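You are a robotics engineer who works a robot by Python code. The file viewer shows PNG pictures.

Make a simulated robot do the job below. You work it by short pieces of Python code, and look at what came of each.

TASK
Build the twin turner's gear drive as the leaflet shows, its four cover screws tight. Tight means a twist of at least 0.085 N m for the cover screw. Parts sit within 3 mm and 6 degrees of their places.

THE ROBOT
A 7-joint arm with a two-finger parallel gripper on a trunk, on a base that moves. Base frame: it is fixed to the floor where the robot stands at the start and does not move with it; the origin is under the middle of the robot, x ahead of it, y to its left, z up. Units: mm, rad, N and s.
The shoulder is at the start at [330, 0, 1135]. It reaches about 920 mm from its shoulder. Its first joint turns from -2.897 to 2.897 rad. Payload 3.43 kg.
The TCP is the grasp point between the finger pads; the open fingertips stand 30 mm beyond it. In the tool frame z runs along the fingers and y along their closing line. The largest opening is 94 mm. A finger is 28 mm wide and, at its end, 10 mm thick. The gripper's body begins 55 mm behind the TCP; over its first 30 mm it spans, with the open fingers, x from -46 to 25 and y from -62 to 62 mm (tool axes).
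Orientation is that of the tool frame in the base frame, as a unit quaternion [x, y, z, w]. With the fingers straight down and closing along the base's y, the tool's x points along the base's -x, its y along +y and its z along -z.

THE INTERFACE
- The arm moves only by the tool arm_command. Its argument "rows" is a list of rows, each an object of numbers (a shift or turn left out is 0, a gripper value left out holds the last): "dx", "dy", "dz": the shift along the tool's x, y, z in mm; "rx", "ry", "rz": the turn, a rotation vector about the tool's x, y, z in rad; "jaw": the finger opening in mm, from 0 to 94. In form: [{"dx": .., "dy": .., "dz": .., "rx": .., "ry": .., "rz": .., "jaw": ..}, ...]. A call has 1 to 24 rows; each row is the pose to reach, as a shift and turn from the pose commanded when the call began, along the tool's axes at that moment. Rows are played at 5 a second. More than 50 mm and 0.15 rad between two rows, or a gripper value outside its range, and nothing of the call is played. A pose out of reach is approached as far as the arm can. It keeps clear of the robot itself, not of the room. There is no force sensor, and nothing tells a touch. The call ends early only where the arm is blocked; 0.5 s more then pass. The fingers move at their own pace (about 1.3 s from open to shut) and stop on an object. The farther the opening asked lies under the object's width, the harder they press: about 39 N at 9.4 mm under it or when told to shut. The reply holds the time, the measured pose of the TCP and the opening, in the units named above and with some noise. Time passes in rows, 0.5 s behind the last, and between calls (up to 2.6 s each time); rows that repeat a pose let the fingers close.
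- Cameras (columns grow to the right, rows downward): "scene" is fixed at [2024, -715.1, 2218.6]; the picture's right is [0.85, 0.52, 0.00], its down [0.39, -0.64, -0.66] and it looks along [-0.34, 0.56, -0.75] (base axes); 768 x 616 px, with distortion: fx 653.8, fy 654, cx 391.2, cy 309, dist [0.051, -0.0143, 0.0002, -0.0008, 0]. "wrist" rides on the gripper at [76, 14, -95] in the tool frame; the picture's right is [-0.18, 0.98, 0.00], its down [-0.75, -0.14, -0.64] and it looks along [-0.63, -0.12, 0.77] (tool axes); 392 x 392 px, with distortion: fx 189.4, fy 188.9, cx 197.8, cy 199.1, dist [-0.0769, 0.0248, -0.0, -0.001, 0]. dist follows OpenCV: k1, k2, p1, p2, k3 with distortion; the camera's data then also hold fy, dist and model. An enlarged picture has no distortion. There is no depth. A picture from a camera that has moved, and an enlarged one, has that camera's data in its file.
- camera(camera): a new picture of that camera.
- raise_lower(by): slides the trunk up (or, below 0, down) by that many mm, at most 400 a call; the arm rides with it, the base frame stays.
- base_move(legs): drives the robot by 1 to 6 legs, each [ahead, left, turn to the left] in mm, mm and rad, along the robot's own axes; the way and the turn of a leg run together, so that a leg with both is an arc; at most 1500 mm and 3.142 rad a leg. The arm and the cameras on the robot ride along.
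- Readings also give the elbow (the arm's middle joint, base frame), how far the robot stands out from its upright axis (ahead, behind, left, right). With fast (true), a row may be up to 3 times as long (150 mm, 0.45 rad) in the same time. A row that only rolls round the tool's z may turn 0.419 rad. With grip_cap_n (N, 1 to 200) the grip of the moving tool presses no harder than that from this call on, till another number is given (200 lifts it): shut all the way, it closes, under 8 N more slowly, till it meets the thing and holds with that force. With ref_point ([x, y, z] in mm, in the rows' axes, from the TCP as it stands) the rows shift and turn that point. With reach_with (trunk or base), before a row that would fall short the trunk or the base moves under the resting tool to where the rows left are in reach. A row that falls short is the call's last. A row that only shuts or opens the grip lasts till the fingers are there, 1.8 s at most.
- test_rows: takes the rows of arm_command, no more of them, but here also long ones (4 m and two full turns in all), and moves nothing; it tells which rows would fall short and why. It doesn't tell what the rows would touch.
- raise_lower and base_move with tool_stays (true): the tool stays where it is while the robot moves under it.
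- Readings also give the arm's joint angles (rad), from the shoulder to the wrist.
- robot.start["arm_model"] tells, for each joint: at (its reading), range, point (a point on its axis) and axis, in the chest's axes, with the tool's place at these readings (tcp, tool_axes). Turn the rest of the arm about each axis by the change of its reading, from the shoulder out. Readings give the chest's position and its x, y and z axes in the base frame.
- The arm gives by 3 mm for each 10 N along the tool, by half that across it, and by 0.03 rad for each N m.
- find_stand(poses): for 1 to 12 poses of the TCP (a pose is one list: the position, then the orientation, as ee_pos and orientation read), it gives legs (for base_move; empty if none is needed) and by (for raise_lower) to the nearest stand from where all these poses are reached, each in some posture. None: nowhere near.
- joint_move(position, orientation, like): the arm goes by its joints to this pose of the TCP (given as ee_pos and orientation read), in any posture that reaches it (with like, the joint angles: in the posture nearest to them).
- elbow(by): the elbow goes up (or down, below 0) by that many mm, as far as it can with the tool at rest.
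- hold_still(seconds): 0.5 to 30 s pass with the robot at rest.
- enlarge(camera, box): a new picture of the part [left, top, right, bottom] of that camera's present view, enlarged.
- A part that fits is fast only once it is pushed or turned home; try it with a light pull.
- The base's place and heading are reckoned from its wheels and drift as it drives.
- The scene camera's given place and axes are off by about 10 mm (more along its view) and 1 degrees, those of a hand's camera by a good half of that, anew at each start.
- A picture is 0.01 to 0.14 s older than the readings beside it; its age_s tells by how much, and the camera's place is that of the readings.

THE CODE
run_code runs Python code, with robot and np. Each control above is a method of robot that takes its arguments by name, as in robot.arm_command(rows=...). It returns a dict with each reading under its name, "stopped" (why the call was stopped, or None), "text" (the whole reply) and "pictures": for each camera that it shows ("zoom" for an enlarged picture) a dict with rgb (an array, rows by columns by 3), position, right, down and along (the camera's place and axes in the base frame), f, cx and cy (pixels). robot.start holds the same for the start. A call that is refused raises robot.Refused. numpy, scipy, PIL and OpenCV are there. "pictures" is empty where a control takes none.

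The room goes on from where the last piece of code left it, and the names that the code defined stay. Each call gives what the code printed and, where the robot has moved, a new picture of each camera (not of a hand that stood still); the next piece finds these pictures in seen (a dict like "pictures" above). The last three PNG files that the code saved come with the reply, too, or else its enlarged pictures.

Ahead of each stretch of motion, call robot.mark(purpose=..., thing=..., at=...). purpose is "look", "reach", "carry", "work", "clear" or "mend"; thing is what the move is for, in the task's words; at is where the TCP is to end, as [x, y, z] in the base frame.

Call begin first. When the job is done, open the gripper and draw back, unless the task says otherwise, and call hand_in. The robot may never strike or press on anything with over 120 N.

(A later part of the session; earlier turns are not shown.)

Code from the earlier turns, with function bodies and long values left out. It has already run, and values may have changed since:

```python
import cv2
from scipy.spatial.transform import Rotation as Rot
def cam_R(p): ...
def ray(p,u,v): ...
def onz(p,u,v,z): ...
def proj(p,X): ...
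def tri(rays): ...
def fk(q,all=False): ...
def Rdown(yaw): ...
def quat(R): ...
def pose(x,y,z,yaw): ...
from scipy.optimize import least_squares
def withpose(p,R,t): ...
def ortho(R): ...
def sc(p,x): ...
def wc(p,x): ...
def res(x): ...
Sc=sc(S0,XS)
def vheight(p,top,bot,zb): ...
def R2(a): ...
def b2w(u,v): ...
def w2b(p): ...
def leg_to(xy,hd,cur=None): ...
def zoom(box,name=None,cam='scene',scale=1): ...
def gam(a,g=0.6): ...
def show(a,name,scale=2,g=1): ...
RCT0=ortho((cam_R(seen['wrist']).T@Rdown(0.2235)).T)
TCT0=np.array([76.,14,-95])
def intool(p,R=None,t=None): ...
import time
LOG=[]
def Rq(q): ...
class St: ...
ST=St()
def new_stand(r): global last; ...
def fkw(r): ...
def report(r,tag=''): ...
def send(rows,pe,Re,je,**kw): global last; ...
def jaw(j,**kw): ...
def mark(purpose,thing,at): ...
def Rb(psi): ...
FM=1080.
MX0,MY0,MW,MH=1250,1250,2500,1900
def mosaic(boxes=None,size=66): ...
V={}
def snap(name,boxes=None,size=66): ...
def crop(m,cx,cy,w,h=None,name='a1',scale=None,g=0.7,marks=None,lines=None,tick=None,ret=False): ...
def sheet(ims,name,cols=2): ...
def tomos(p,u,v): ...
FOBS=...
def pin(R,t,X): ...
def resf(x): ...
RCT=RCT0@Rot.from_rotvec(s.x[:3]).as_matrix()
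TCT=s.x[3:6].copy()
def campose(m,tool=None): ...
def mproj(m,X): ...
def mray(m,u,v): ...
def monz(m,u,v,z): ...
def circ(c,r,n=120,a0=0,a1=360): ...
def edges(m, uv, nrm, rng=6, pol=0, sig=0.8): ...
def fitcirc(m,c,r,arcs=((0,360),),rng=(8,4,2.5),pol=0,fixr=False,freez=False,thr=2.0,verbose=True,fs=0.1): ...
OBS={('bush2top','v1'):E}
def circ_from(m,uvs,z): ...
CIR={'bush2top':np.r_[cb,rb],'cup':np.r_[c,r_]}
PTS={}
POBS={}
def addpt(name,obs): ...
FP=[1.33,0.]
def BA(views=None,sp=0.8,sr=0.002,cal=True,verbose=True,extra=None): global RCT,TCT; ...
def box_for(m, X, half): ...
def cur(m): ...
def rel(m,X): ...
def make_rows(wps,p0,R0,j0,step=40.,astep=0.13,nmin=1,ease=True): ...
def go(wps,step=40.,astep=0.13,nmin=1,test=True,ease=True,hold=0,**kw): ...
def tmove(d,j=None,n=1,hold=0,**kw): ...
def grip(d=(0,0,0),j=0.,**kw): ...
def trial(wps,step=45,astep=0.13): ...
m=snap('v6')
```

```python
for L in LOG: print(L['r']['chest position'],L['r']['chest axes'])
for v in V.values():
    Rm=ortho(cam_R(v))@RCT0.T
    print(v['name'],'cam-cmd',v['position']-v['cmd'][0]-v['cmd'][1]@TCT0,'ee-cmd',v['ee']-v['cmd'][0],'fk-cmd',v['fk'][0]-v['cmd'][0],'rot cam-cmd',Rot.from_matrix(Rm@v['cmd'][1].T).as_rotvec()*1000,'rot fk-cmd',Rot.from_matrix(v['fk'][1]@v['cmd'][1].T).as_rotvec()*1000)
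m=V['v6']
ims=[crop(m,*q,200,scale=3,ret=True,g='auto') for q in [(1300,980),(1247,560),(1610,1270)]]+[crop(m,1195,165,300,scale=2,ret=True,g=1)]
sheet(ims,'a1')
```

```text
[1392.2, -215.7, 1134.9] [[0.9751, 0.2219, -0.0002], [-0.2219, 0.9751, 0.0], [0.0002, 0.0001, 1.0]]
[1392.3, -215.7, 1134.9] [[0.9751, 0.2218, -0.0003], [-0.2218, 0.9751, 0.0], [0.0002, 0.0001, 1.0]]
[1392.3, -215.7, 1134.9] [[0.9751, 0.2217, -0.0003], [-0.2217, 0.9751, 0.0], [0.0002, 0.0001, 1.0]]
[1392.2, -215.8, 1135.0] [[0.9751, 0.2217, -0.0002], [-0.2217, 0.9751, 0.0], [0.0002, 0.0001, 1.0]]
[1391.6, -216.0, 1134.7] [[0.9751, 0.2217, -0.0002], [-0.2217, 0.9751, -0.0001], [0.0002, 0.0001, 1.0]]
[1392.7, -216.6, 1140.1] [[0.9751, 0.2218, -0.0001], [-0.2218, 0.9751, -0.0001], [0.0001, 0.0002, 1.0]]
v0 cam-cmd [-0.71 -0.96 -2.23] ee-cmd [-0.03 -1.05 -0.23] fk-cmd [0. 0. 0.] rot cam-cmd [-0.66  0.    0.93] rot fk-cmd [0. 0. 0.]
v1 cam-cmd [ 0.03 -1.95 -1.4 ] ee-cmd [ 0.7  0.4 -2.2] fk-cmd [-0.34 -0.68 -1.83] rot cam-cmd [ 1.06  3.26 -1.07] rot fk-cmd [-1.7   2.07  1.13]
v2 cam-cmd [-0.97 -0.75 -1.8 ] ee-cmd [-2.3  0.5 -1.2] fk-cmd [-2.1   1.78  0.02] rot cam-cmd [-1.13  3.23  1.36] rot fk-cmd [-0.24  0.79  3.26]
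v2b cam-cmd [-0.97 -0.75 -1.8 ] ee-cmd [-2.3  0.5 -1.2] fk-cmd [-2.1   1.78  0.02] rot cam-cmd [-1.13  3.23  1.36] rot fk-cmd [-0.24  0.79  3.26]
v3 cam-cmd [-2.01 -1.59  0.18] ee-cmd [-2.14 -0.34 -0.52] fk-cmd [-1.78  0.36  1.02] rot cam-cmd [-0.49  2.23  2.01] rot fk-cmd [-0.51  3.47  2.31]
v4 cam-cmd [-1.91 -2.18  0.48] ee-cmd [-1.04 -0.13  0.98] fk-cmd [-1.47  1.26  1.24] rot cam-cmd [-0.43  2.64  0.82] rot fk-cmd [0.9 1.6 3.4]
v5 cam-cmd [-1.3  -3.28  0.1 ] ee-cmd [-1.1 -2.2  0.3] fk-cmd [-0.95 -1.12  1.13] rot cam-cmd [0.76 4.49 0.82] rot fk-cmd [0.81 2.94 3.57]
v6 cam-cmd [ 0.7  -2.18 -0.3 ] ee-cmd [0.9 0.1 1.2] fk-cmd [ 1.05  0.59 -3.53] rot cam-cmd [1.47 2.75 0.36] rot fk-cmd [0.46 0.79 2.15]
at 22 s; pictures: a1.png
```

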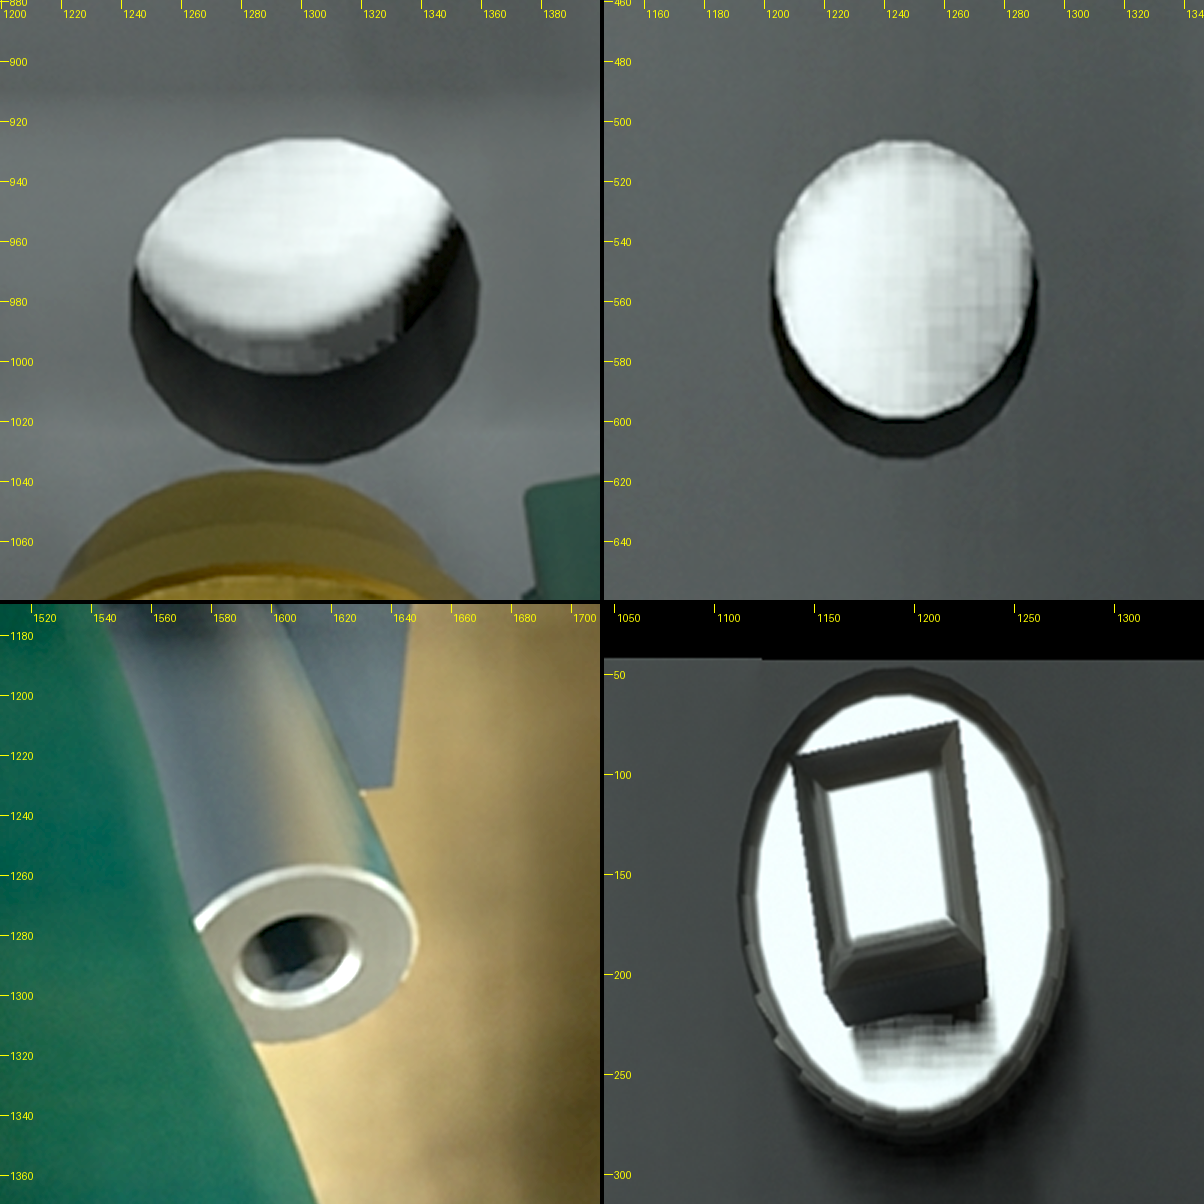

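```python
def fkw(r):
    p,R=fk(np.array(r['joint angles']));Rc=ortho(np.array(r['chest axes']).T)
    return np.array(r['chest position'])+Rc@p,ortho(Rc@R)
for vn,i in [('v1',0),('v2',1),('v2b',1),('v3',2),('v4',3),('v5',4),('v6',5)]: V[vn]['fk']=fkw(LOG[i]['r'])
def addc(name,vn,uv=None,z=None,r=None,arcs=((0,360),),rng=(8,4,2.5),pol=0,fs=.15,c=None):
    m=V[vn]
    if c is None: c=monz(m,*uv,z if z is not None else CIR[name][2]) if uv is not None else CIR[name][:3]
    r=r if r is not None else CIR[name][3]
    c,r,E=fitcirc(m,c,r,arcs=arcs,rng=rng,pol=pol,fs=fs);OBS[(name,vn)]=E
    if name not in CIR: CIR[name]=np.r_[c,r]
    return c,r,E
def check(vn,names,name='a1',w=None,cols=3,size=400):
    m=V[vn];ims=[]
    for n in names:
        if n in CIR:
            c=CIR[n];L=mproj(m,circ(c[:3],c[3],90));q=L.mean(0);ww=w or int(np.ptp(L,axis=0).max()*1.5)
            ims.append(crop(m,q[0],q[1],ww,scale=size/ww,lines=[OBS.get((n,vn),[]),L],ret=True,g='auto'))
        else:
            q=mproj(m,PTS[n])[0];ims.append(crop(m,q[0],q[1],80,scale=size/80,marks=[q],ret=True,g='auto'))
    sheet(ims,name,min(cols,len(ims)))
addc('hR','v6',(1301,980),853,10.5);addc('iR','v6',(1247,560),853,6.3,rng=(6,3,2));addc('pRB','v6',(1610,1286),883,3.7,rng=(4,2.5))
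m=V['v6'];c,_,E=fitcirc(m,cur(m)[0]+cur(m)[1]@[.47,0,26.3],6.955,fixr=True,freez=True,rng=(4,2));print('in hand',rel(m,c))
check('v6',['hR','iR','pRB'])
print(cur(m)[0])
```

```text
circle v6 [1265.39   69.95  853.  ] d=21.46 n 118 / 118 rms 0.050
circle v6 [1200.42   83.87  853.  ] d=13.03 n 114 / 114 rms 0.045
circle v6 [1331.13  108.09  883.  ] d=6.65 n 117 / 118 rms 0.046
circle v6 [1255.88   68.42  921.96] d=13.91 n 120 / 120 rms 0.024
in hand [ 1.76  0.19 24.57]
[1257.61   67.93  946.52]
at 22 s; pictures: a1.png
```

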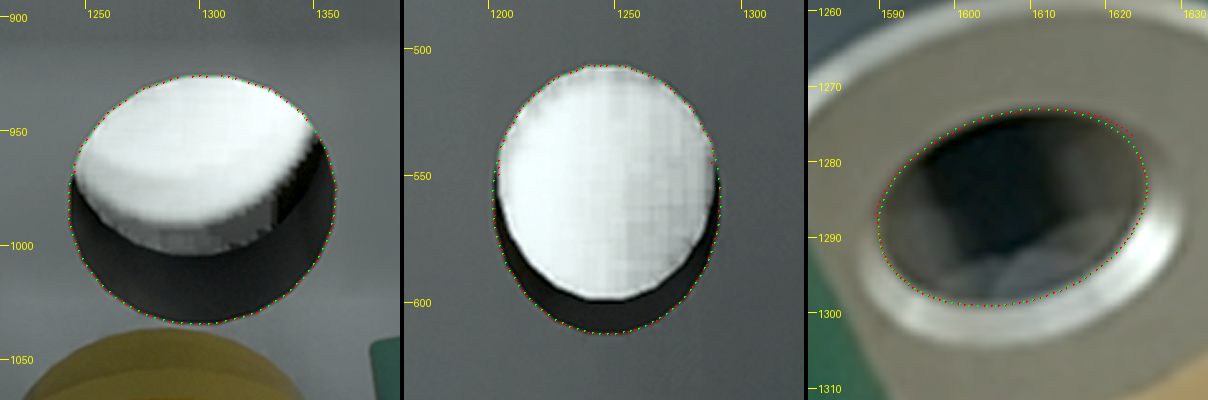

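```python
d=np.array([1266.5,69.7,902])-cur(V['v6'])[0]
r=go((ST.p+d,),step=25)
m=snap('v7');show(m['rgb'],'a1',0.5)
```

```text
t=22.4 stopped=None fk=[1265.72   68.84  903.81] ee=[1265.3, 68.7, 903.0] fk-cmd=[ 0.84 -0.92  3.34] rot(mrad,tool)=[ 1.5   3.42 -0.2 ] grip=25.2 q=[-0.663, 1.421, -1.58, 2.244, -1.693, 1.653, 0.152] trunk=[-335.0, 275.0]
at 22 s; pictures: scene, wrist, a1.png
```

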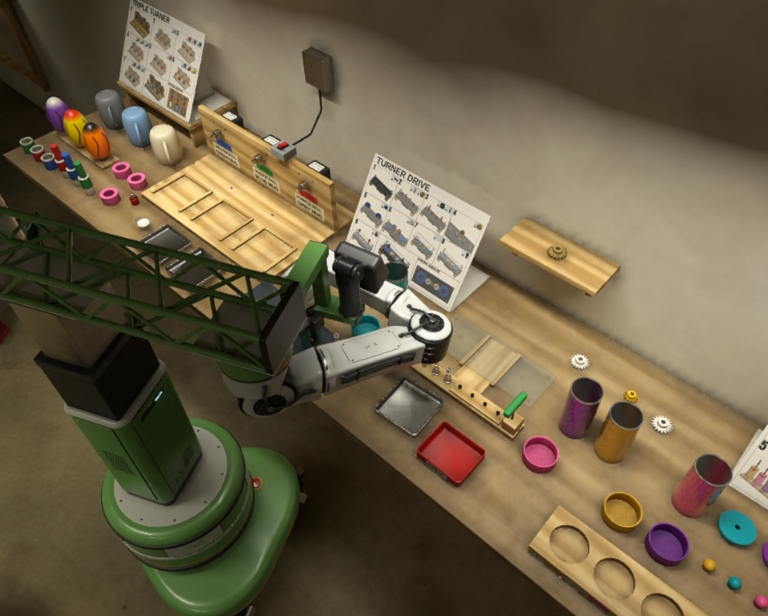

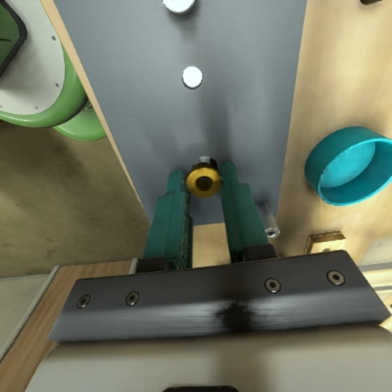

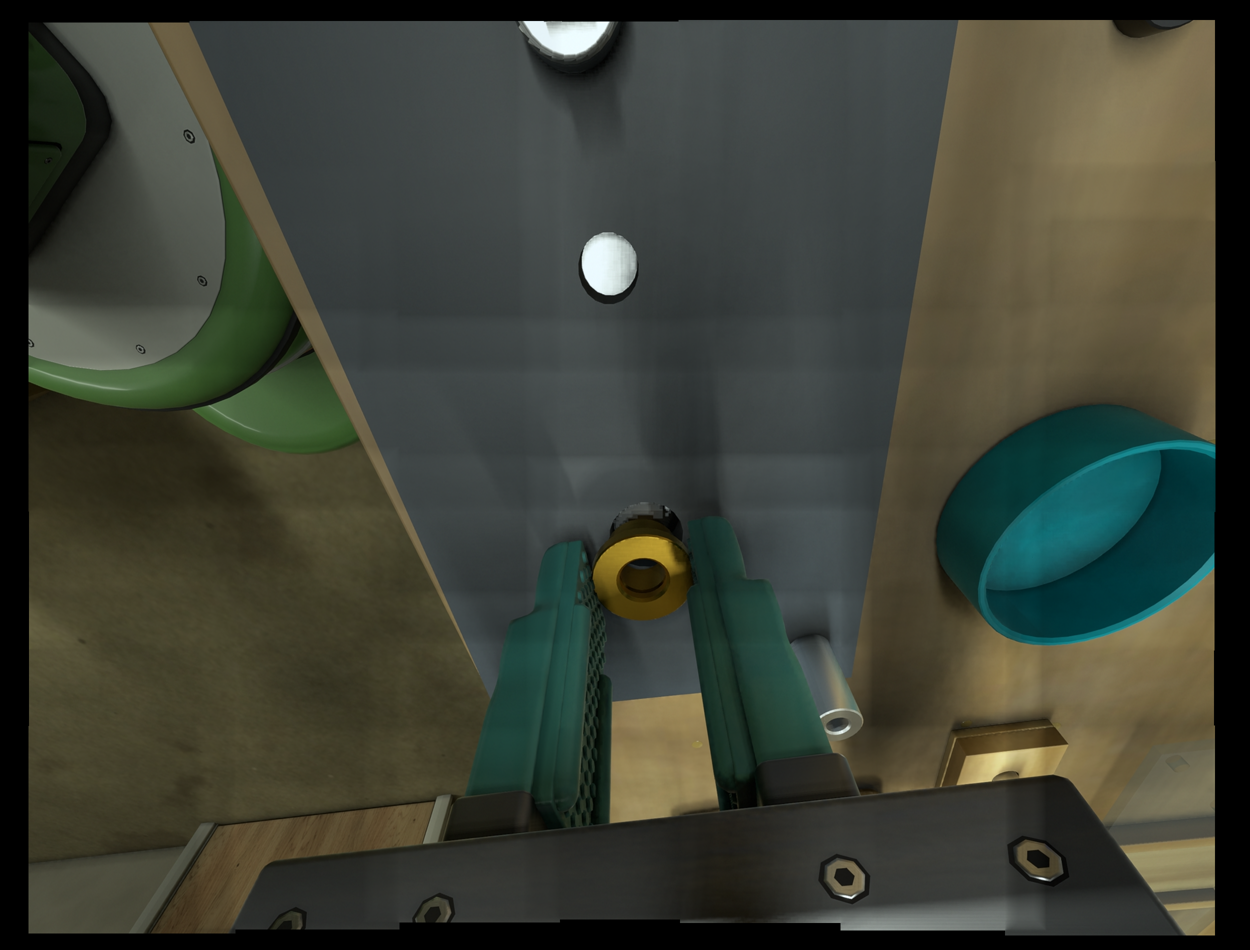

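```python
addc('iR','v7',(1216,535),rng=(8,3,2));addc('hR','v7',(1292,1070),arcs=[(110,250)],rng=(10,4,2))
addc('pRB','v6',(1610,1286),883,6.9,arcs=[(-60,200)],rng=(5,2.5));CIR['pRB'][3]=6.9;addc('pRB','v7',(1680,1447),883,6.9,arcs=[(-60,200)],rng=(6,2.5))
c,r_=circ_from(V['v6'],[(2180,830),(2292,930),(1970,1186),(1858,1090)],836);addc('tcup','v6',c=c,r=r_,rng=(5,3),fs=.25)
c,r_=circ_from(V['v7'],[(2350,880),(1958,1200),(2100,1290),(2300,1240)],836);addc('tcup','v7',c=c,r=r_,rng=(5,3),fs=.25)
check('v6',['hR','iR','pRB','tcup'],'a1',cols=4);check('v7',['hR','iR','pRB','tcup'],'a2',cols=4)
sheet([crop(V[vn],*q,80,scale=4,ret=True,g='auto') for vn,q in [('v5',(1490,360)),('v5',(1742,298)),('v6',(1856,1408)),('v6',(2040,1382)),('v7',(1915,1520)),('v7',(2135,1487))]],'a3',2)
```

```text
circle v7 [1200.38   84.43  853.  ] d=13.25 n 111 / 111 rms 0.034
circle v7 [1266.38   70.09  853.  ] d=21.72 n 42 / 42 rms 0.073
circle v6 [1331.34  108.09  883.  ] d=15.25 n 75 / 77 rms 0.093
circle v7 [1336.22  109.14  883.  ] d=14.80 n 72 / 74 rms 0.102
circle v6 [1339.19  212.17  836.  ] d=81.17 n 119 / 119 rms 0.076
circle v7 [1339.72  212.62  836.  ] d=81.33 n 92 / 92 rms 0.057
at 22 s; pictures: a1.png, a2.png, a3.png
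```

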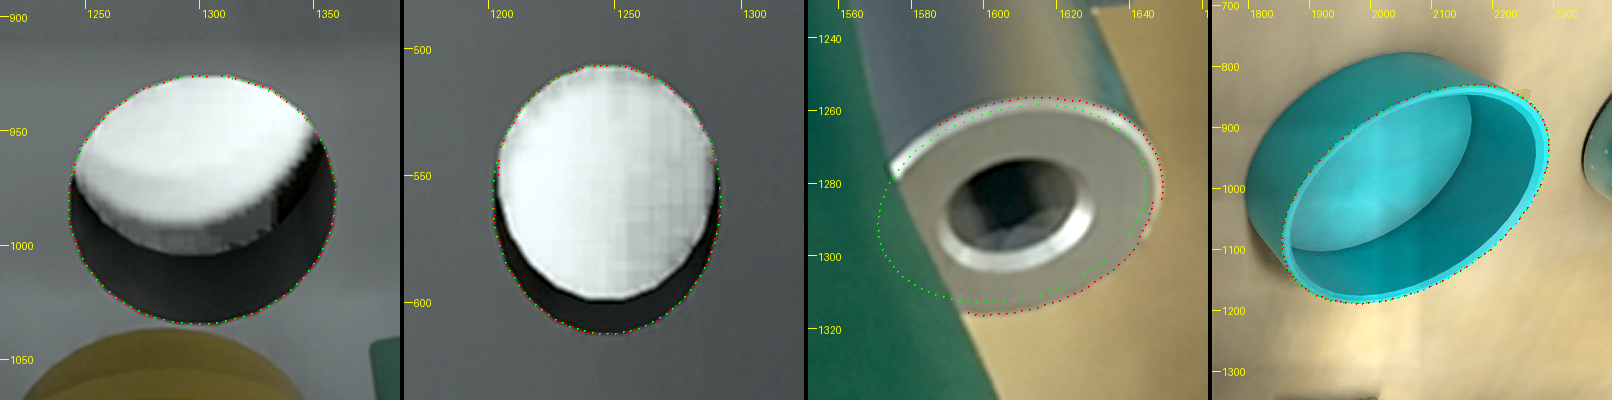

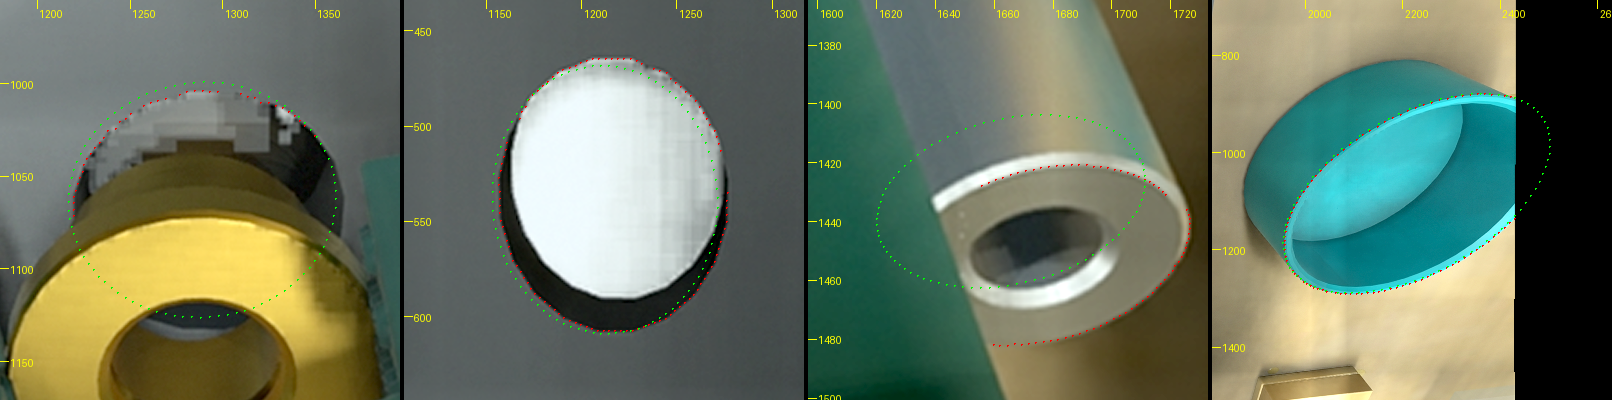

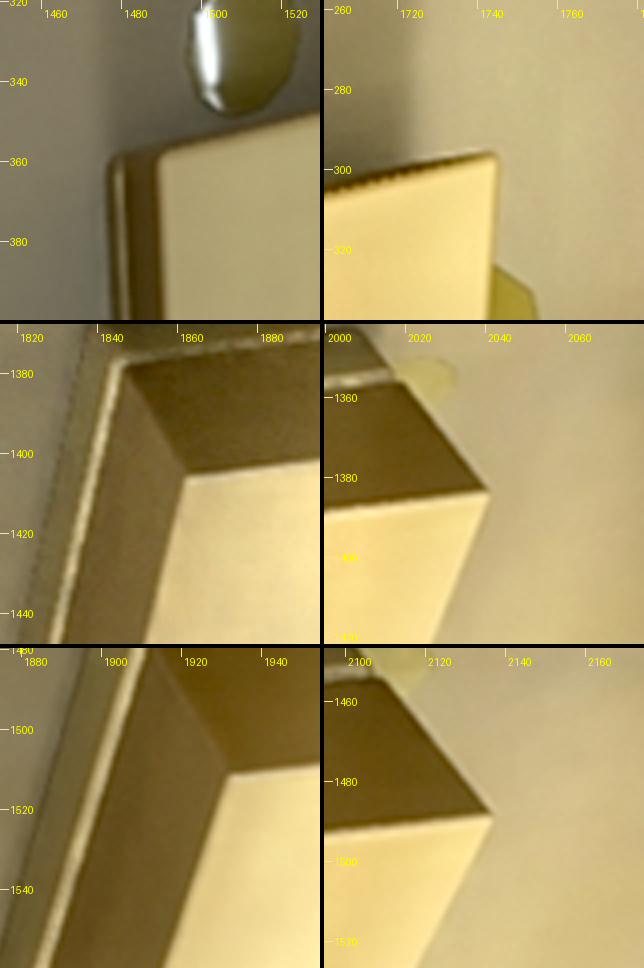

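```python
for k in [k for k in OBS if k[0]=='pRB']: del OBS[k]
addpt('rk1',{'v5':(1489,358.5),'v6':(1862,1405.5),'v7':(1932,1511)})
addpt('rk2',{'v5':(1745,296),'v6':(2041.5,1383),'v7':(2137.5,1488)})
LOBS={};LIN={}
def lineedges(m,a,b,rng=(8,3),n=40,thr=1.5):
    a=np.array(a,float);b=np.array(b,float)
    for rg in rng:
        uv=a+np.linspace(0,1,n)[:,None]*(b-a);t=(b-a)/np.linalg.norm(b-a);nr=np.array([t[1],-t[0]])
        e,w=edges(m,uv,np.tile(nr,(n,1)),rg);e=e[w>thr]
        s_=(e-a)@t;o=(e-a)@nr
        sl=least_squares(lambda x:x[0]+x[1]*s_/100-o,[np.median(o),0],loss='cauchy',f_scale=.5);L=np.linalg.norm(b-a)
        a,b=a+nr*sl.x[0],b+nr*(sl.x[0]+sl.x[1]*L/100)
    ok=np.abs(sl.fun)<1.2
    return e[ok],a,b,sl.fun[ok].std()
def addl(name,vn,a,b,z=None,rng=(8,3),verbose=True):
    m=V[vn];E,a,b,sd=lineedges(m,a,b,rng);LOBS[(name,vn)]=E
    z=z if z is not None else LIN[name][2];A,B=monz(m,*a,z),monz(m,*b,z);an=np.arctan2(*(B-A)[1::-1])
    if verbose: print('line',name,vn,A,B,'ang %.2f'%np.degrees(an),len(E),'%.2f'%sd)
    if name not in LIN: LIN[name]=np.array([an,0,z]);LREF[name]=(A+B)[:2]/2
LREF={}
addl('eF','v6',(606,60),(1010,1200),852,rng=(14,3));addl('eB','v6',(1761,60),(1644,1190),852,rng=(14,3));addl('eR','v6',(1230,1277),(1375,1263),852)
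addl('eF','v7',(388,60),(920,1270),852,rng=(14,3));addl('eB','v7',(1914,60),(1710,1320),852,rng=(14,3));addl('eR','v7',(1236,1402),(1395,1386),852)
TIES=[]  # (list of names sharing a height)
def BA(views=None,sp=0.5,sr=0.0015,cal=True,verbose=True,extra=None,fixmap=False,show=None):
    global RCT,TCT
    views=views or sorted({k[1] for k in OBS}|{k[1] for k in POBS}|{k[1] for k in LOBS})
    ob=[k for k in OBS if k[1] in views];po=[k for k in POBS if k[1] in views];lo=[k for k in LOBS if k[1] in views]
    cn=sorted({k[0] for k in ob});pn=sorted({k[0] for k in po});ln=sorted({k[0] for k in lo})
    iv={v:8+6*i for i,v in enumerate(views)};n=8+6*len(views);ix={}
    for c in cn: ix[c]=slice(n,n+4);n+=4
    for c in pn+ln: ix[c]=slice(n,n+3);n+=3
    x0=np.zeros(n);x0[:3]=Rot.from_matrix(RCT0.T@RCT).as_rotvec();x0[3:6]=TCT;x0[6:8]=FP
    for c in cn:x0[ix[c]]=CIR[c]
    for c in pn:x0[ix[c]]=PTS[c]
    for c in ln:x0[ix[c]]=LIN[c]
    for v in views:
        if 'tool' in V[v]:
            p,R=V[v]['fk'];x0[iv[v]:iv[v]+3]=V[v]['tool'][0]-p;x0[iv[v]+3:iv[v]+6]=Rot.from_matrix(V[v]['tool'][1]@R.T).as_rotvec()
    def sub(E,k): return E[np.unique(np.linspace(0,len(E)-1,k).astype(int))]
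    hom=lambda E:np.c_[(E-[MX0,MY0])/FM,np.ones(len(E))]
    Dc={k:hom(sub(OBS[k],30)) for k in ob};Dl={k:hom(sub(LOBS[k],12)) for k in lo}
    rod=lambda v:cv2.Rodrigues(np.ascontiguousarray(v))[0]
    def tool(x,v):
        p,R=V[v]['fk'];i=iv[v];return p+x[i:i+3],rod(x[i+3:i+6])@R
    def f(dx,parts=False):
        x=x0+dx;Rc=RCT0@rod(x[:3]);tc=x[3:6];r={}
        r['prior']=np.r_[x[:3]/0.009,(tc-TCT0)/6,x[7]/2.] if cal else dx[:8]/np.r_[[1e-5]*3,[1e-3]*5]
        r['fing']=(pin(Rc,tc,[[xx+x[7],s*(g/2+x[6]),30] for g,xx,s,u,v in FOBS])-[[u,v] for g,xx,s,u,v in FOBS]).ravel()/1.2
        cp={}
        for v in views:
            p,R=tool(x,v);cp[v]=(R@Rc,p+R@tc);i=iv[v];r['pose',v]=np.r_[x[i:i+3]/sp,x[i+3:i+6]/sr]
        for k in ob:
            R,t=cp[k[1]];c=x[ix[k[0]]];D=Dc[k]@R.T;lam=(c[2]-t[2])/D[:,2];Q=t+D*lam[:,None]
            r[k]=(np.linalg.norm(Q[:,:2]-c[:2],axis=1)-c[3])*FM/lam/1.5
        for k in lo:
            R,t=cp[k[1]];a,o,z=x[ix[k[0]]];nr=np.array([-np.sin(a),np.cos(a),0]);P0=np.r_[LREF[k[0]],z]+o*nr
            N=np.cross(P0-t,[np.cos(a),np.sin(a),0])@R;r[k]=Dl[k]@N/np.linalg.norm(N[:2])*FM/1.2
        for k in po: r['pt',k]=(pin(*cp[k[1]],x[ix[k[0]]])[0]-POBS[k])/0.8
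        e=[]
        for T in TIES:
            T=[t for t in T if t in ix];e+=[(x[ix[t]][2]-x[ix[T[0]]][2])/0.05 for t in T[1:]]
        if extra: e+=list(extra(lambda c:x[ix[c]]))
        r['extra']=np.array(e);r['weak']=dx[8+6*len(views):]/(30. if not fixmap else 1e-3)
        return r if parts else np.concatenate(list(r.values()))
    sc_=np.ones(n);sc_[:3]=.003
    for v in views: sc_[iv[v]+3:iv[v]+6]=.003
    for c in ln: sc_[ix[c].start]=.003
    s=least_squares(f,np.zeros(n),x_scale=sc_,loss='soft_l1',f_scale=2.,max_nfev=30);x=x0+s.x
    cov=np.linalg.pinv(s.jac.T@s.jac,rcond=1e-18,hermitian=True);sd=np.sqrt(np.abs(np.diag(cov)))
    RCT=RCT0@rod(x[:3]);TCT=x[3:6].copy();FP[:]=x[6:8]
    for v in views: V[v]['tool']=tool(x,v)
    for c in cn: CIR[c]=x[ix[c]].copy()
    for c in pn: PTS[c]=x[ix[c]].copy()
    for c in ln: LIN[c]=x[ix[c]].copy()
    if verbose:
        r=f(s.x,True);print('cost %.1f'%s.cost,'cam rot',np.degrees(x[:3]),'+-',np.degrees(sd[:3]),'t',TCT,'+-',sd[3:6],'pad',x[6:8],'fing rms %.1f'%r['fing'].std())
        sv=show or views;sn={k[0] for k in ob+po+lo if k[1] in sv}
        for v in sv: print(' ',v,x[iv[v]:iv[v]+3],x[iv[v]+3:iv[v]+6]*1000,{k[0]:round(float(np.sqrt((r[k]**2).mean())),1) for k in ob+lo if k[1]==v},{k[0]:round(float(np.linalg.norm(r['pt',k])),1) for k in po if k[1]==v})
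        for c in cn:
            if c in sn: print(' ',c,CIR[c][:3],'d=%.2f'%(2*CIR[c][3]),sd[ix[c]][:3])
        for c in pn:
            if c in sn: print(' ',c,PTS[c])
        for c in ln:
            if c in sn: print(' ',c,'ang %.2f'%np.degrees(LIN[c][0]),LIN[c][1:])
TIES+=[['bush2in','bush2top'],['hR','iR','hL','iL','eF','eB','eR','eL'],['rk1','rk2'],['wa','wb']]
t0=time.time();BA();print(time.time()-t0)
def inhand(vn,uv_or_E,z,r=None,**kw):
    # centre of a circle of the held part, at known tool z
    m=V[vn];p,R=cur(m);c=p+R@np.array([uv_or_E[0],uv_or_E[1],z]);c,r,E=fitcirc(m,c,r,verbose=False,**kw);return rel(m,c),2*r,E
for vn in ['v4','v5','v6','v7']: print(vn,inhand(vn,(0.4,0),26.2,6.95,rng=(5,2.5))[:2])
print(rel(V['v4'],CIR['bush2in'][:3]),rel(V['v7'],CIR['hR'][:3]),np.linalg.norm(CIR['hR'][:2]-CIR['iR'][:2]))
```

```text
rk1 [1466.93  177.81  820.53] [0.37 0.09 0.28]
rk2 [1475.2   226.69  820.51] [0.36 0.05 0.35]
line eF v6 [1127.9    31.17  852.  ] [1291.5    -4.07  852.  ] ang -12.16 40 0.08
line eB v6 [1175.25  157.38  852.  ] [1336.84  122.87  852.  ] ang -12.06 40 0.08
line eR v6 [1328.78   31.28  852.  ] [1335.65   63.49  852.  ] ang 77.96 40 0.05
line eF v7 [1140.61   27.82  852.  ] [1281.34   -3.02  852.  ] ang -12.36 40 0.06
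line eB v7 [1189.11  156.23  852.  ] [1341.95  123.24  852.  ] ang -12.18 40 0.09
line eR v7 [1332.16   35.59  852.  ] [1338.64   65.63  852.  ] ang 77.83 40 0.10
cost 45.4 cam rot [ 0.4  -0.28  0.47] +- [0.1  0.1  0.08] t [ 81.47  10.85 -90.71] +- [1.79 0.27 0.6 ] pad [ 1.42 -0.35] fing rms 1.0
  v0 [ 0.07 -0.05 -0.12] [-2.02 -0.09  0.97] {'cup': 0.1} {'wa': 1.0}
  v1 [0.02 0.83 0.63] [ 0.53 -0.8   0.01] {'bush2top': 0.3, 'cup': 0.3, 'bush2in': 0.2} {'wa': 0.6, 'wb': 0.1, 'wb0': 0.3}
  v2 [-0.07 -0.42 -0.28] [ 1.23 -0.19 -1.21] {'bush2top': 0.1, 'cup': 0.7, 'bush2in': 0.1} {'wa': 0.7, 'wb': 0.1, 'wb0': 0.2}
  v3 [-0.03 -0.2  -0.14] [0.11 1.   0.16] {'bush2in': 0.6, 'cup': 0.8} {}
  v5 [ 0.08 -0.16 -0.04] [-0.3  -0.15  0.01] {} {'rk1': 0.0, 'rk2': 0.1}
  v6 [ 0.1   0.34 -0.14] [-0.    0.1  -1.02] {'hR': 0.2, 'iR': 0.2, 'tcup': 0.2, 'eF': 0.1, 'eB': 0.1, 'eR': 0.0} {'rk1': 0.2, 'rk2': 0.3}
  v7 [-0.17 -0.17  0.17] [0.21 0.26 1.54] {'iR': 0.2, 'hR': 0.4, 'tcup': 0.2, 'eF': 0.1, 'eB': 0.1, 'eR': 0.1} {'rk1': 0.2, 'rk2': 0.3}
  bush2in [1982.16   92.68  816.44] d=13.87 [1.73 0.38 0.84]
  bush2top [1982.1    92.73  816.44] d=26.40 [1.73 0.38 0.84]
  cup [1896.96  109.46  835.41] d=81.14 [1.79 0.39 0.77]
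  hR [1260.12   71.69  863.95] d=20.13 [1.94 0.52 1.67]
  iR [1199.07   84.78  863.95] d=12.24 [1.8  0.5  1.67]
  tcup [1337.52  211.47  837.8 ] d=80.43 [2.12 1.02 1.52]
  rk1 [1466.64  178.08  820.35]
  rk2 [1474.86  227.    820.35]
  wa [1962.16 -105.25  827.91]
  wb [1982.3    13.52  827.91]
  wb0 [1983.12   12.99  802.4 ]
  eB ang -12.07 [ -3.72 863.95]
  eF ang -12.15 [  4.97 863.95]
  eR ang 77.90 [ 10.63 863.95]
3.550631523132324
v4 (array([ 0.66, -0.  , 26.2 ]), np.float64(13.881789085695527))
v5 (array([ 0.75,  0.02, 26.2 ]), np.float64(14.072968993779504))
v6 (array([ 0.76,  0.03, 26.2 ]), np.float64(14.097961534001348))
v7 (array([ 0.46, -0.  , 26.2 ]), np.float64(14.151533548630939))
[ 0.63 -1.06 25.87] [ 5.71  2.14 40.05] 62.43835223853504
at 22 s; pictures: none, as the robot has not moved
```

```python
ims=[crop(V[vn],1285,1125,300,scale=2.5,ret=True,g=.5) for vn in ['v6','v7']]
sheet(ims,'a1')
m=V['v7'];crop(m,1285,1100,300,name='a2',scale=3,g=.5,lines=[mproj(m,circ(CIR['hR'][:3],CIR['hR'][3]))])
print(LOG[-1]['r']['chest position'],V['v7']['fk'][0],V['v7']['cmd'][0])
```

```text
[1392.5, -216.8, 1140.5] [1265.72   68.84  903.81] [1264.89   69.77  900.48]
at 22 s; pictures: a1.png, a2.png
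```

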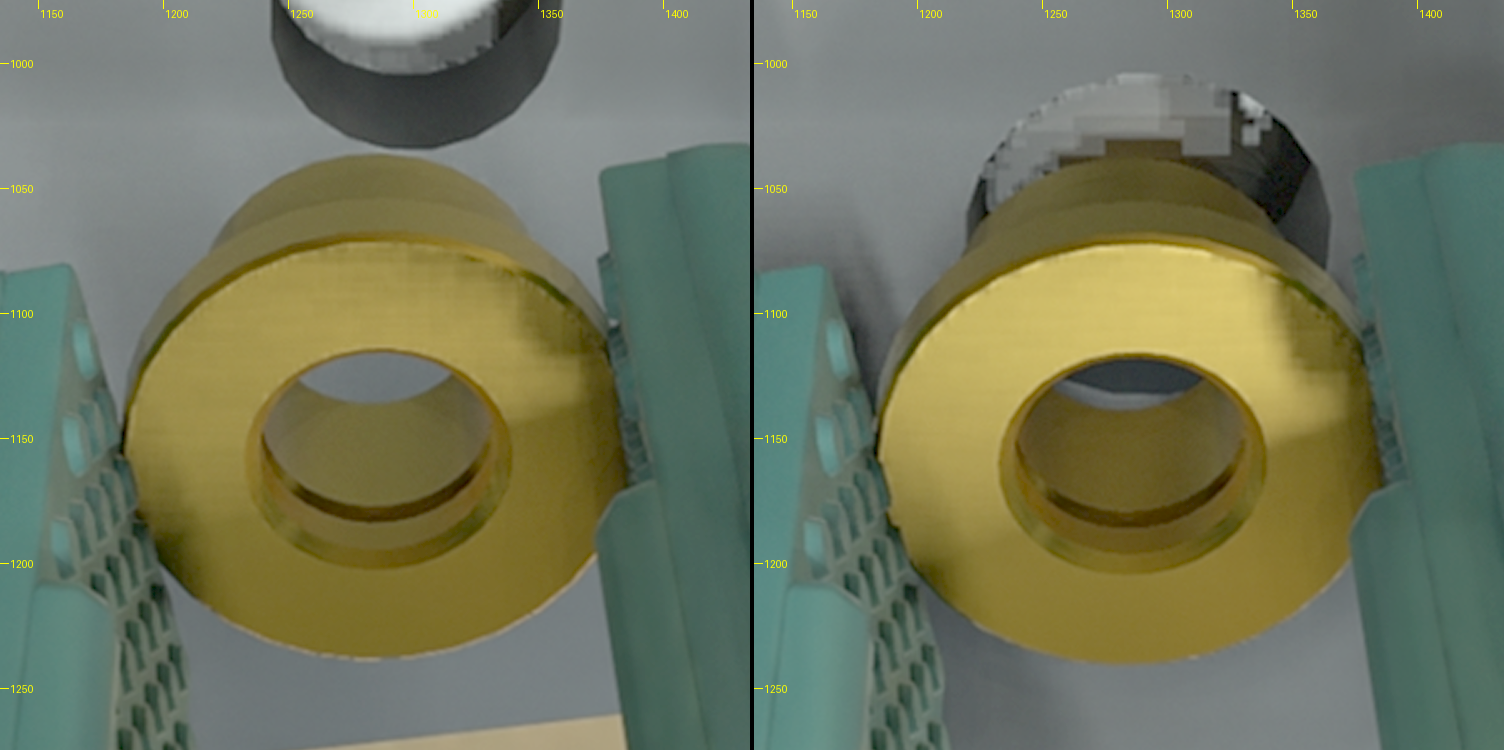

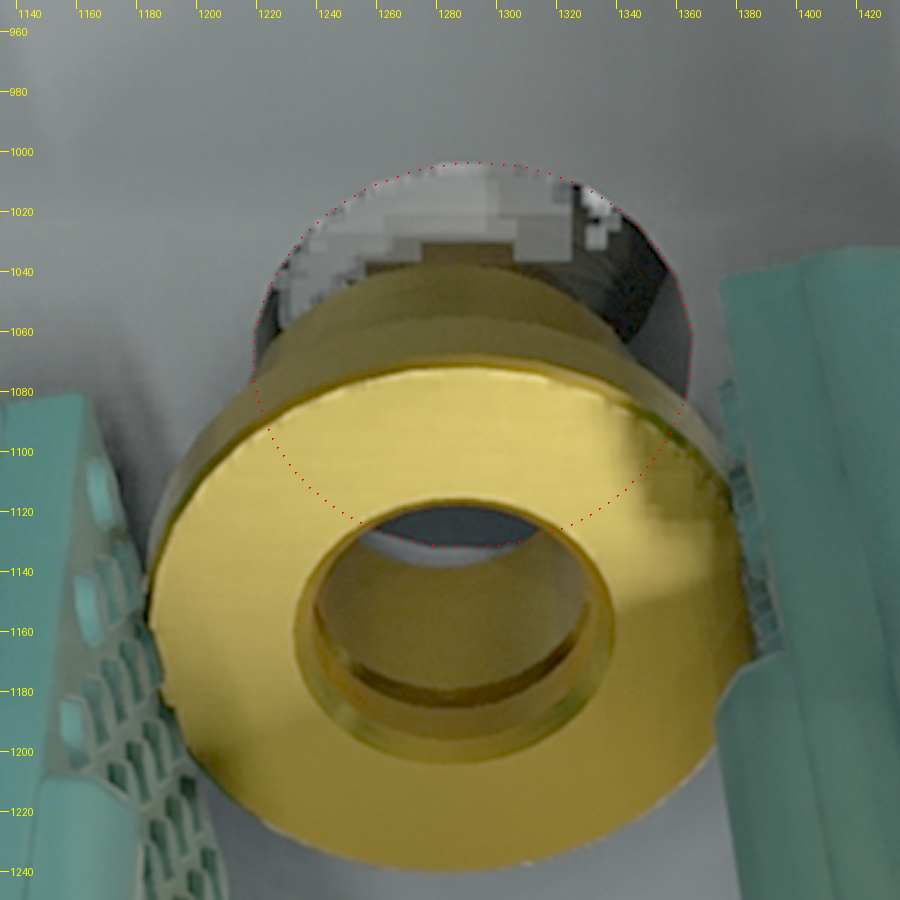

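```python
m=V['v7'];p,R=cur(m)
c,r_,E=fitcirc(m,p+R@[.66,0,39.8],9.7,arcs=[(120,220)],rng=(5,2.5));print(rel(m,c),r_)
print(np.linalg.norm(np.array([rel(m,monz(m,*e,c[2]))[:2] for e in E])-[.66,0],axis=1))
r=go([(ST.p+ST.R@[0.5,0.2,-4],),(ST.p+ST.R@[5.05,2.14,-4],)],step=4,ease=False)
m=snap('v8',[(60,30,340,260)])
def relocate(vn,circles=(),lines=(),rng=(8,3,2),**kw):
    m=V[vn]
    for n in circles:
        n,arcs=(n,((0,360),)) if isinstance(n,str) else n
        c,r,E=fitcirc(m,CIR[n][:3],CIR[n][3],arcs=arcs,rng=rng,fixr=True,fs=.15,verbose=False);OBS[(n,vn)]=E
    for n,a,b in lines:
        an,o,z=LIN[n];t=np.array([np.cos(an),np.sin(an),0]);P0=np.r_[LREF[n],z]+o*np.array([-t[1],t[0],0])
        addl(n,vn,mproj(m,P0+a*t)[0],mproj(m,P0+b*t)[0],rng=(rng[0]+4,3),verbose=False)
relocate('v8',['iR',('hR',[(110,240)])],[('eR',-12,12),('eB',-20,50),('eF',-10,40)])
BA(show=['v8']);print(rel(m,CIR['hR'][:3]),inhand('v8',(0.6,0),25.8,6.95,rng=(5,2.5))[:2])
crop(m,1285,1100,300,name='a2',scale=3,g=.5,lines=[mproj(m,circ(CIR['hR'][:3],CIR['hR'][3]))])
```

```text
circle v7 [1270.53   69.13  864.18] d=30.59 n 14 / 16 rms 0.084
[-4.98  1.33 39.78] 15.293894413198881
[13.24 12.22 11.83 10.58 10.57  9.97  9.64  9.54  9.56  9.43 10.3  10.41 10.78 11.11]
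 t=23.3 stopped=None fk=[1259.64   70.77  904.55] ee=[1259.4, 70.9, 903.6] fk-cmd=[-0.62 -1.94  0.08] rot(mrad,tool)=[-0.34  1.47 -0.73] grip=25.3 q=[-0.686, 1.424, -1.576, 2.231, -1.691, 1.655, 0.161] trunk=[-335.0, 275.0]
cost 92.8 cam rot [ 0.41 -0.3   0.43] +- [0.1  0.09 0.08] t [ 81.44  10.91 -90.7 ] +- [1.79 0.26 0.59] pad [ 1.41 -0.33] fing rms 1.0
  v8 [0.51 0.44 0.09] [-1.36  1.19  1.62] {'iR': 0.7, 'hR': 1.2, 'eR': 0.4, 'eB': 0.5, 'eF': 0.3} {}
  hR [1259.78   71.47  863.82] d=20.25 [1.92 0.48 1.53]
  iR [1198.91   84.66  863.83] d=12.25 [1.79 0.46 1.53]
  eB ang -12.06 [ -3.83 863.82]
  eF ang -12.18 [  4.75 863.82]
  eR ang 78.07 [ 10.71 863.83]
[ 0.32  0.25 40.82] (array([ 0.75,  0.03, 25.8 ]), np.float64(14.11454876143274))
at 23 s; pictures: scene, wrist, a2.png
```

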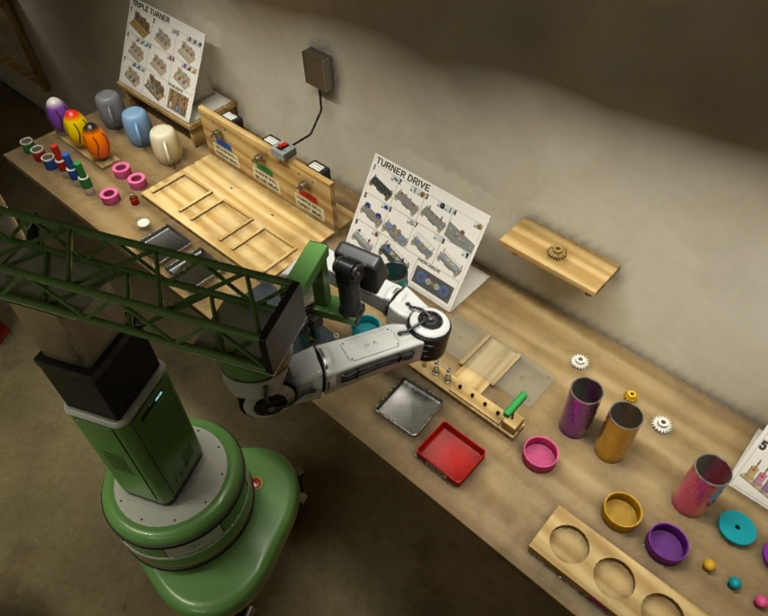

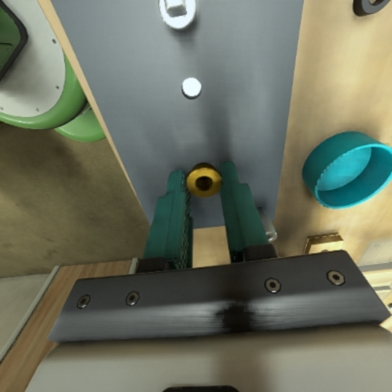

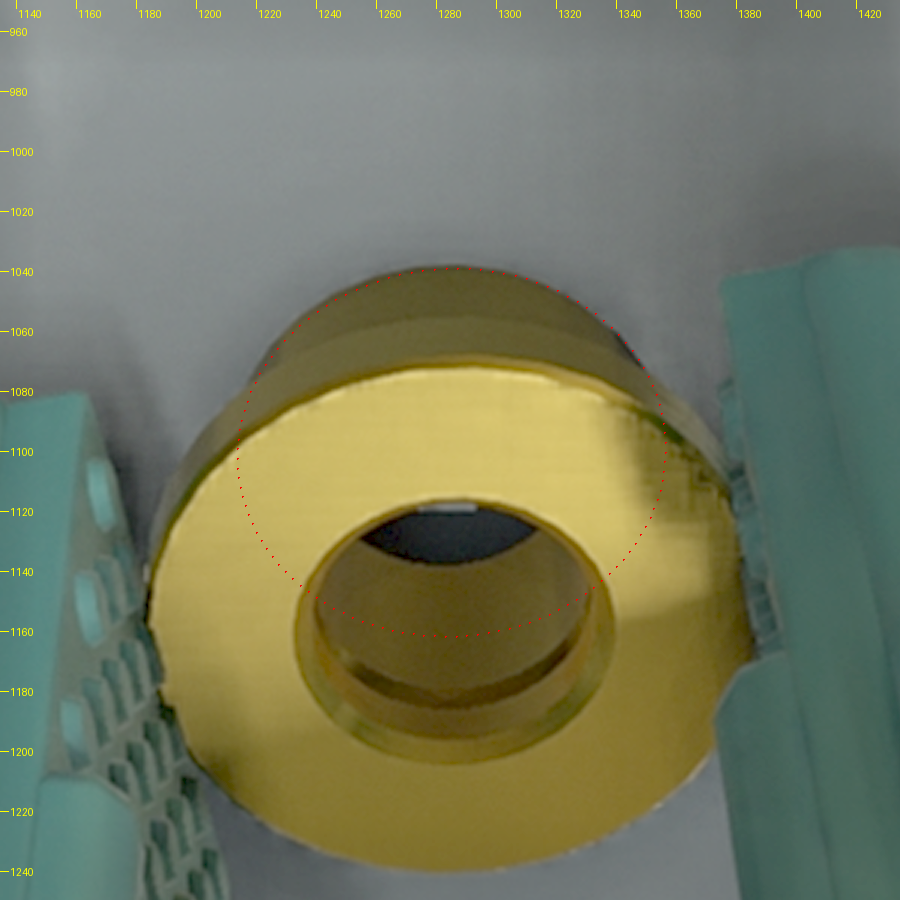

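```python
del OBS[('hR','v8')];BA(verbose=False);e=rel(V['v8'],CIR['hR'][:3])-[.75,.03,39.8];print(e,CIR['hR'])
r=go([(ST.p+ST.R@[e[0],e[1],0.3],None,None,1.),(ST.p+ST.R@[e[0],e[1],e[2]+10.5],None,None,3.)],ease=False)
m=snap('v9',[(60,30,340,260)])
relocate('v9',['iR'],[('eR',-12,12),('eB',-10,50),('eF',-10,40)])
BA(show=['v9']);print(rel(m,CIR['hR'][:3]),inhand('v9',(0.6,0),25.8,6.95,rng=(8,4,2.5))[:2])
crop(m,1285,1100,300,name='a2',scale=3,g=.5,lines=[mproj(m,circ(CIR['hR'][:3],13.5))])
```

```text
[-0.56  0.49  0.75] [1259.8    71.6   864.04   10.06]
 t=24.6 stopped=None fk=[1264.2    71.14  897.67] ee=[1263.0, 71.2, 896.7] fk-cmd=[ 3.3  -1.97  4.44] rot(mrad,tool)=[-0.48 -8.51  1.85] grip=25.3 q=[-0.677, 1.419, -1.595, 2.229, -1.705, 1.653, 0.154] trunk=[-335.0, 275.0]
cost 48.4 cam rot [ 0.39 -0.27  0.46] +- [0.09 0.09 0.07] t [ 81.64  10.82 -90.71] +- [1.78 0.26 0.59] pad [ 1.42 -0.22] fing rms 1.0
  v9 [-0.09 -0.23 -0.11] [ 0.08 -0.27  1.22] {'iR': 0.2, 'eR': 0.1, 'eB': 0.1, 'eF': 0.3} {}
  iR [1198.77   84.8   864.22] d=12.23 [1.77 0.42 1.4 ]
  eB ang -12.10 [ -3.87 864.22]
  eF ang -12.17 [  5.01 864.22]
  eR ang 77.92 [ 11.12 864.22]
[ 4.74  0.04 33.3 ] (array([ 0.87,  0.01, 25.8 ]), np.float64(13.1493548366402))
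at 25 s; pictures: scene, wrist, a2.png
```

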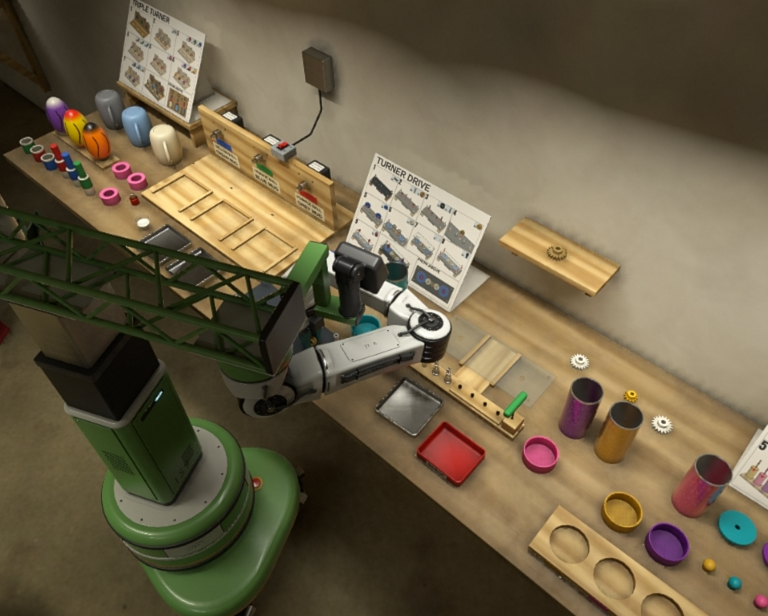

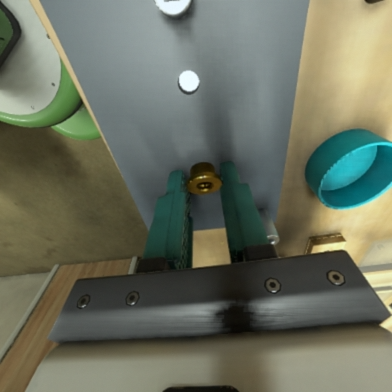

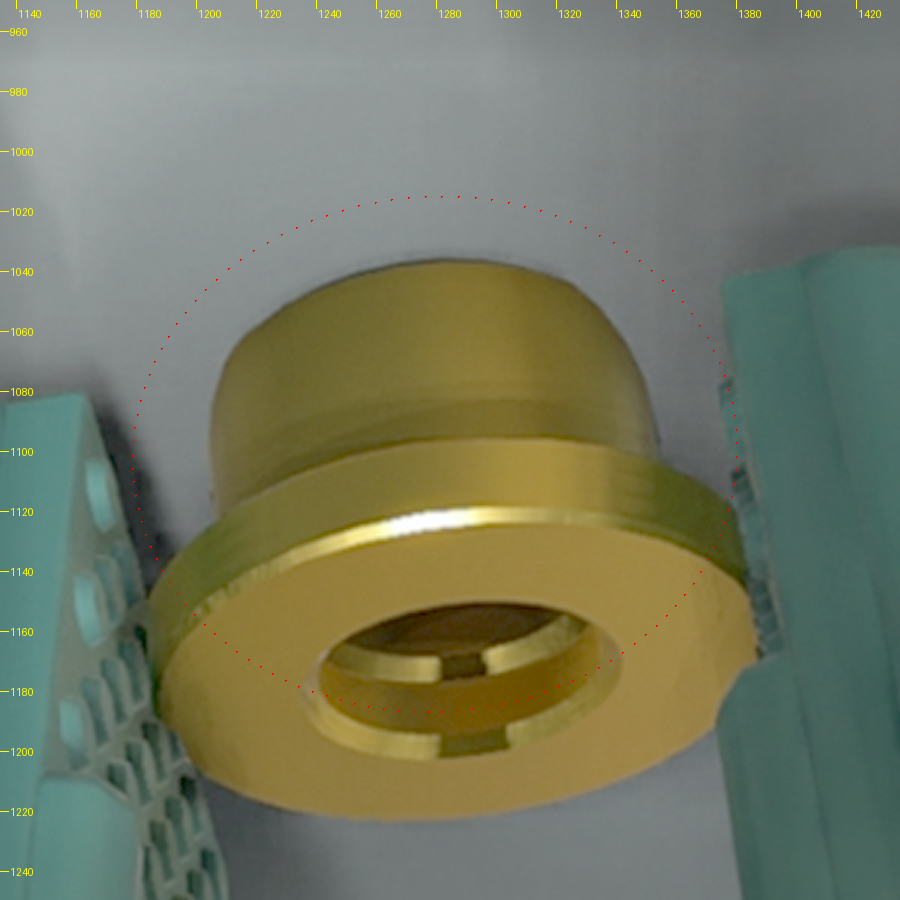

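```python
def tiltfit(m,groups,x0,fixy=False):
    # groups: list of (radius, axial offset, pixel points); pose in tool frame: centre, tilt about x and y
    def f(x):
        Rm=Rot.from_rotvec([x[3],x[4],0]).as_matrix();n=Rm[:,2];r=[]
        for rad,off,E in groups:
            E=np.array(E,float);D=np.c_[(E-[MX0,MY0])/FM,np.ones(len(E))]@RCT.T;c=x[:3]+n*off
            Q=TCT+D*(((c-TCT)@n)/(D@n))[:,None];r+=list(np.linalg.norm(Q-c,axis=1)-rad)
        return r
    s=least_squares(f,x0,loss='soft_l1',f_scale=.2);return s.x,np.std(s.fun)
def tcirc(x,rad,off,n=120):
    Rm=Rot.from_rotvec([x[3],x[4],0]).as_matrix();return pin(RCT,TCT,x[:3]+circ([0,0,off],rad,n)@Rm.T)
m=V['v9']
G=[(13.2,0,[(1280,1126),(1240,1135),(1200,1158),(1188,1185),(1220,1215),(1275,1223),(1330,1216),(1370,1195),(1386,1160),(1350,1131)]),(6.95,0,[(1235,1181),(1280,1202),(1342,1170),(1298,1150)])]
x,sd=tiltfit(m,G,[0,0,26,0,.4]);print(x[:3],np.degrees(x[3:]),sd)
crop(m,1285,1120,260,name='a2',scale=3.4,g=.5,lines=[tcirc(x,13.2,0),tcirc(x,6.95,0),tcirc(x,13.5,4),tcirc(x,9.9,4),tcirc(x,9.9,14),(mproj(m,circ(CIR['hR'][:3],CIR['hR'][3])),(255,255,255))])
Rm=Rot.from_rotvec([x[3],x[4],0]).as_matrix()
for k,pt in dict(near_bottom=[9.9,0,14],far_bottom=[-9.9,0,14],far_flange=[-13.5,0,4],near_top=[9.9,0,4]).items(): print(k,x[:3]+Rm@pt)
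print('hole',rel(m,CIR['hR'][:3]))
```

```text
[-1.5  -0.11 25.4 ] [-0.84 25.38] 0.14308085171069287
near_bottom [13.44  0.06 33.8 ]
far_bottom [-4.45  0.12 42.29]
far_flange [-11.99  -0.01  34.79]
near_top [ 9.16 -0.09 24.77]
hole [ 4.74  0.04 33.3 ]
at 25 s; pictures: a2.png
```

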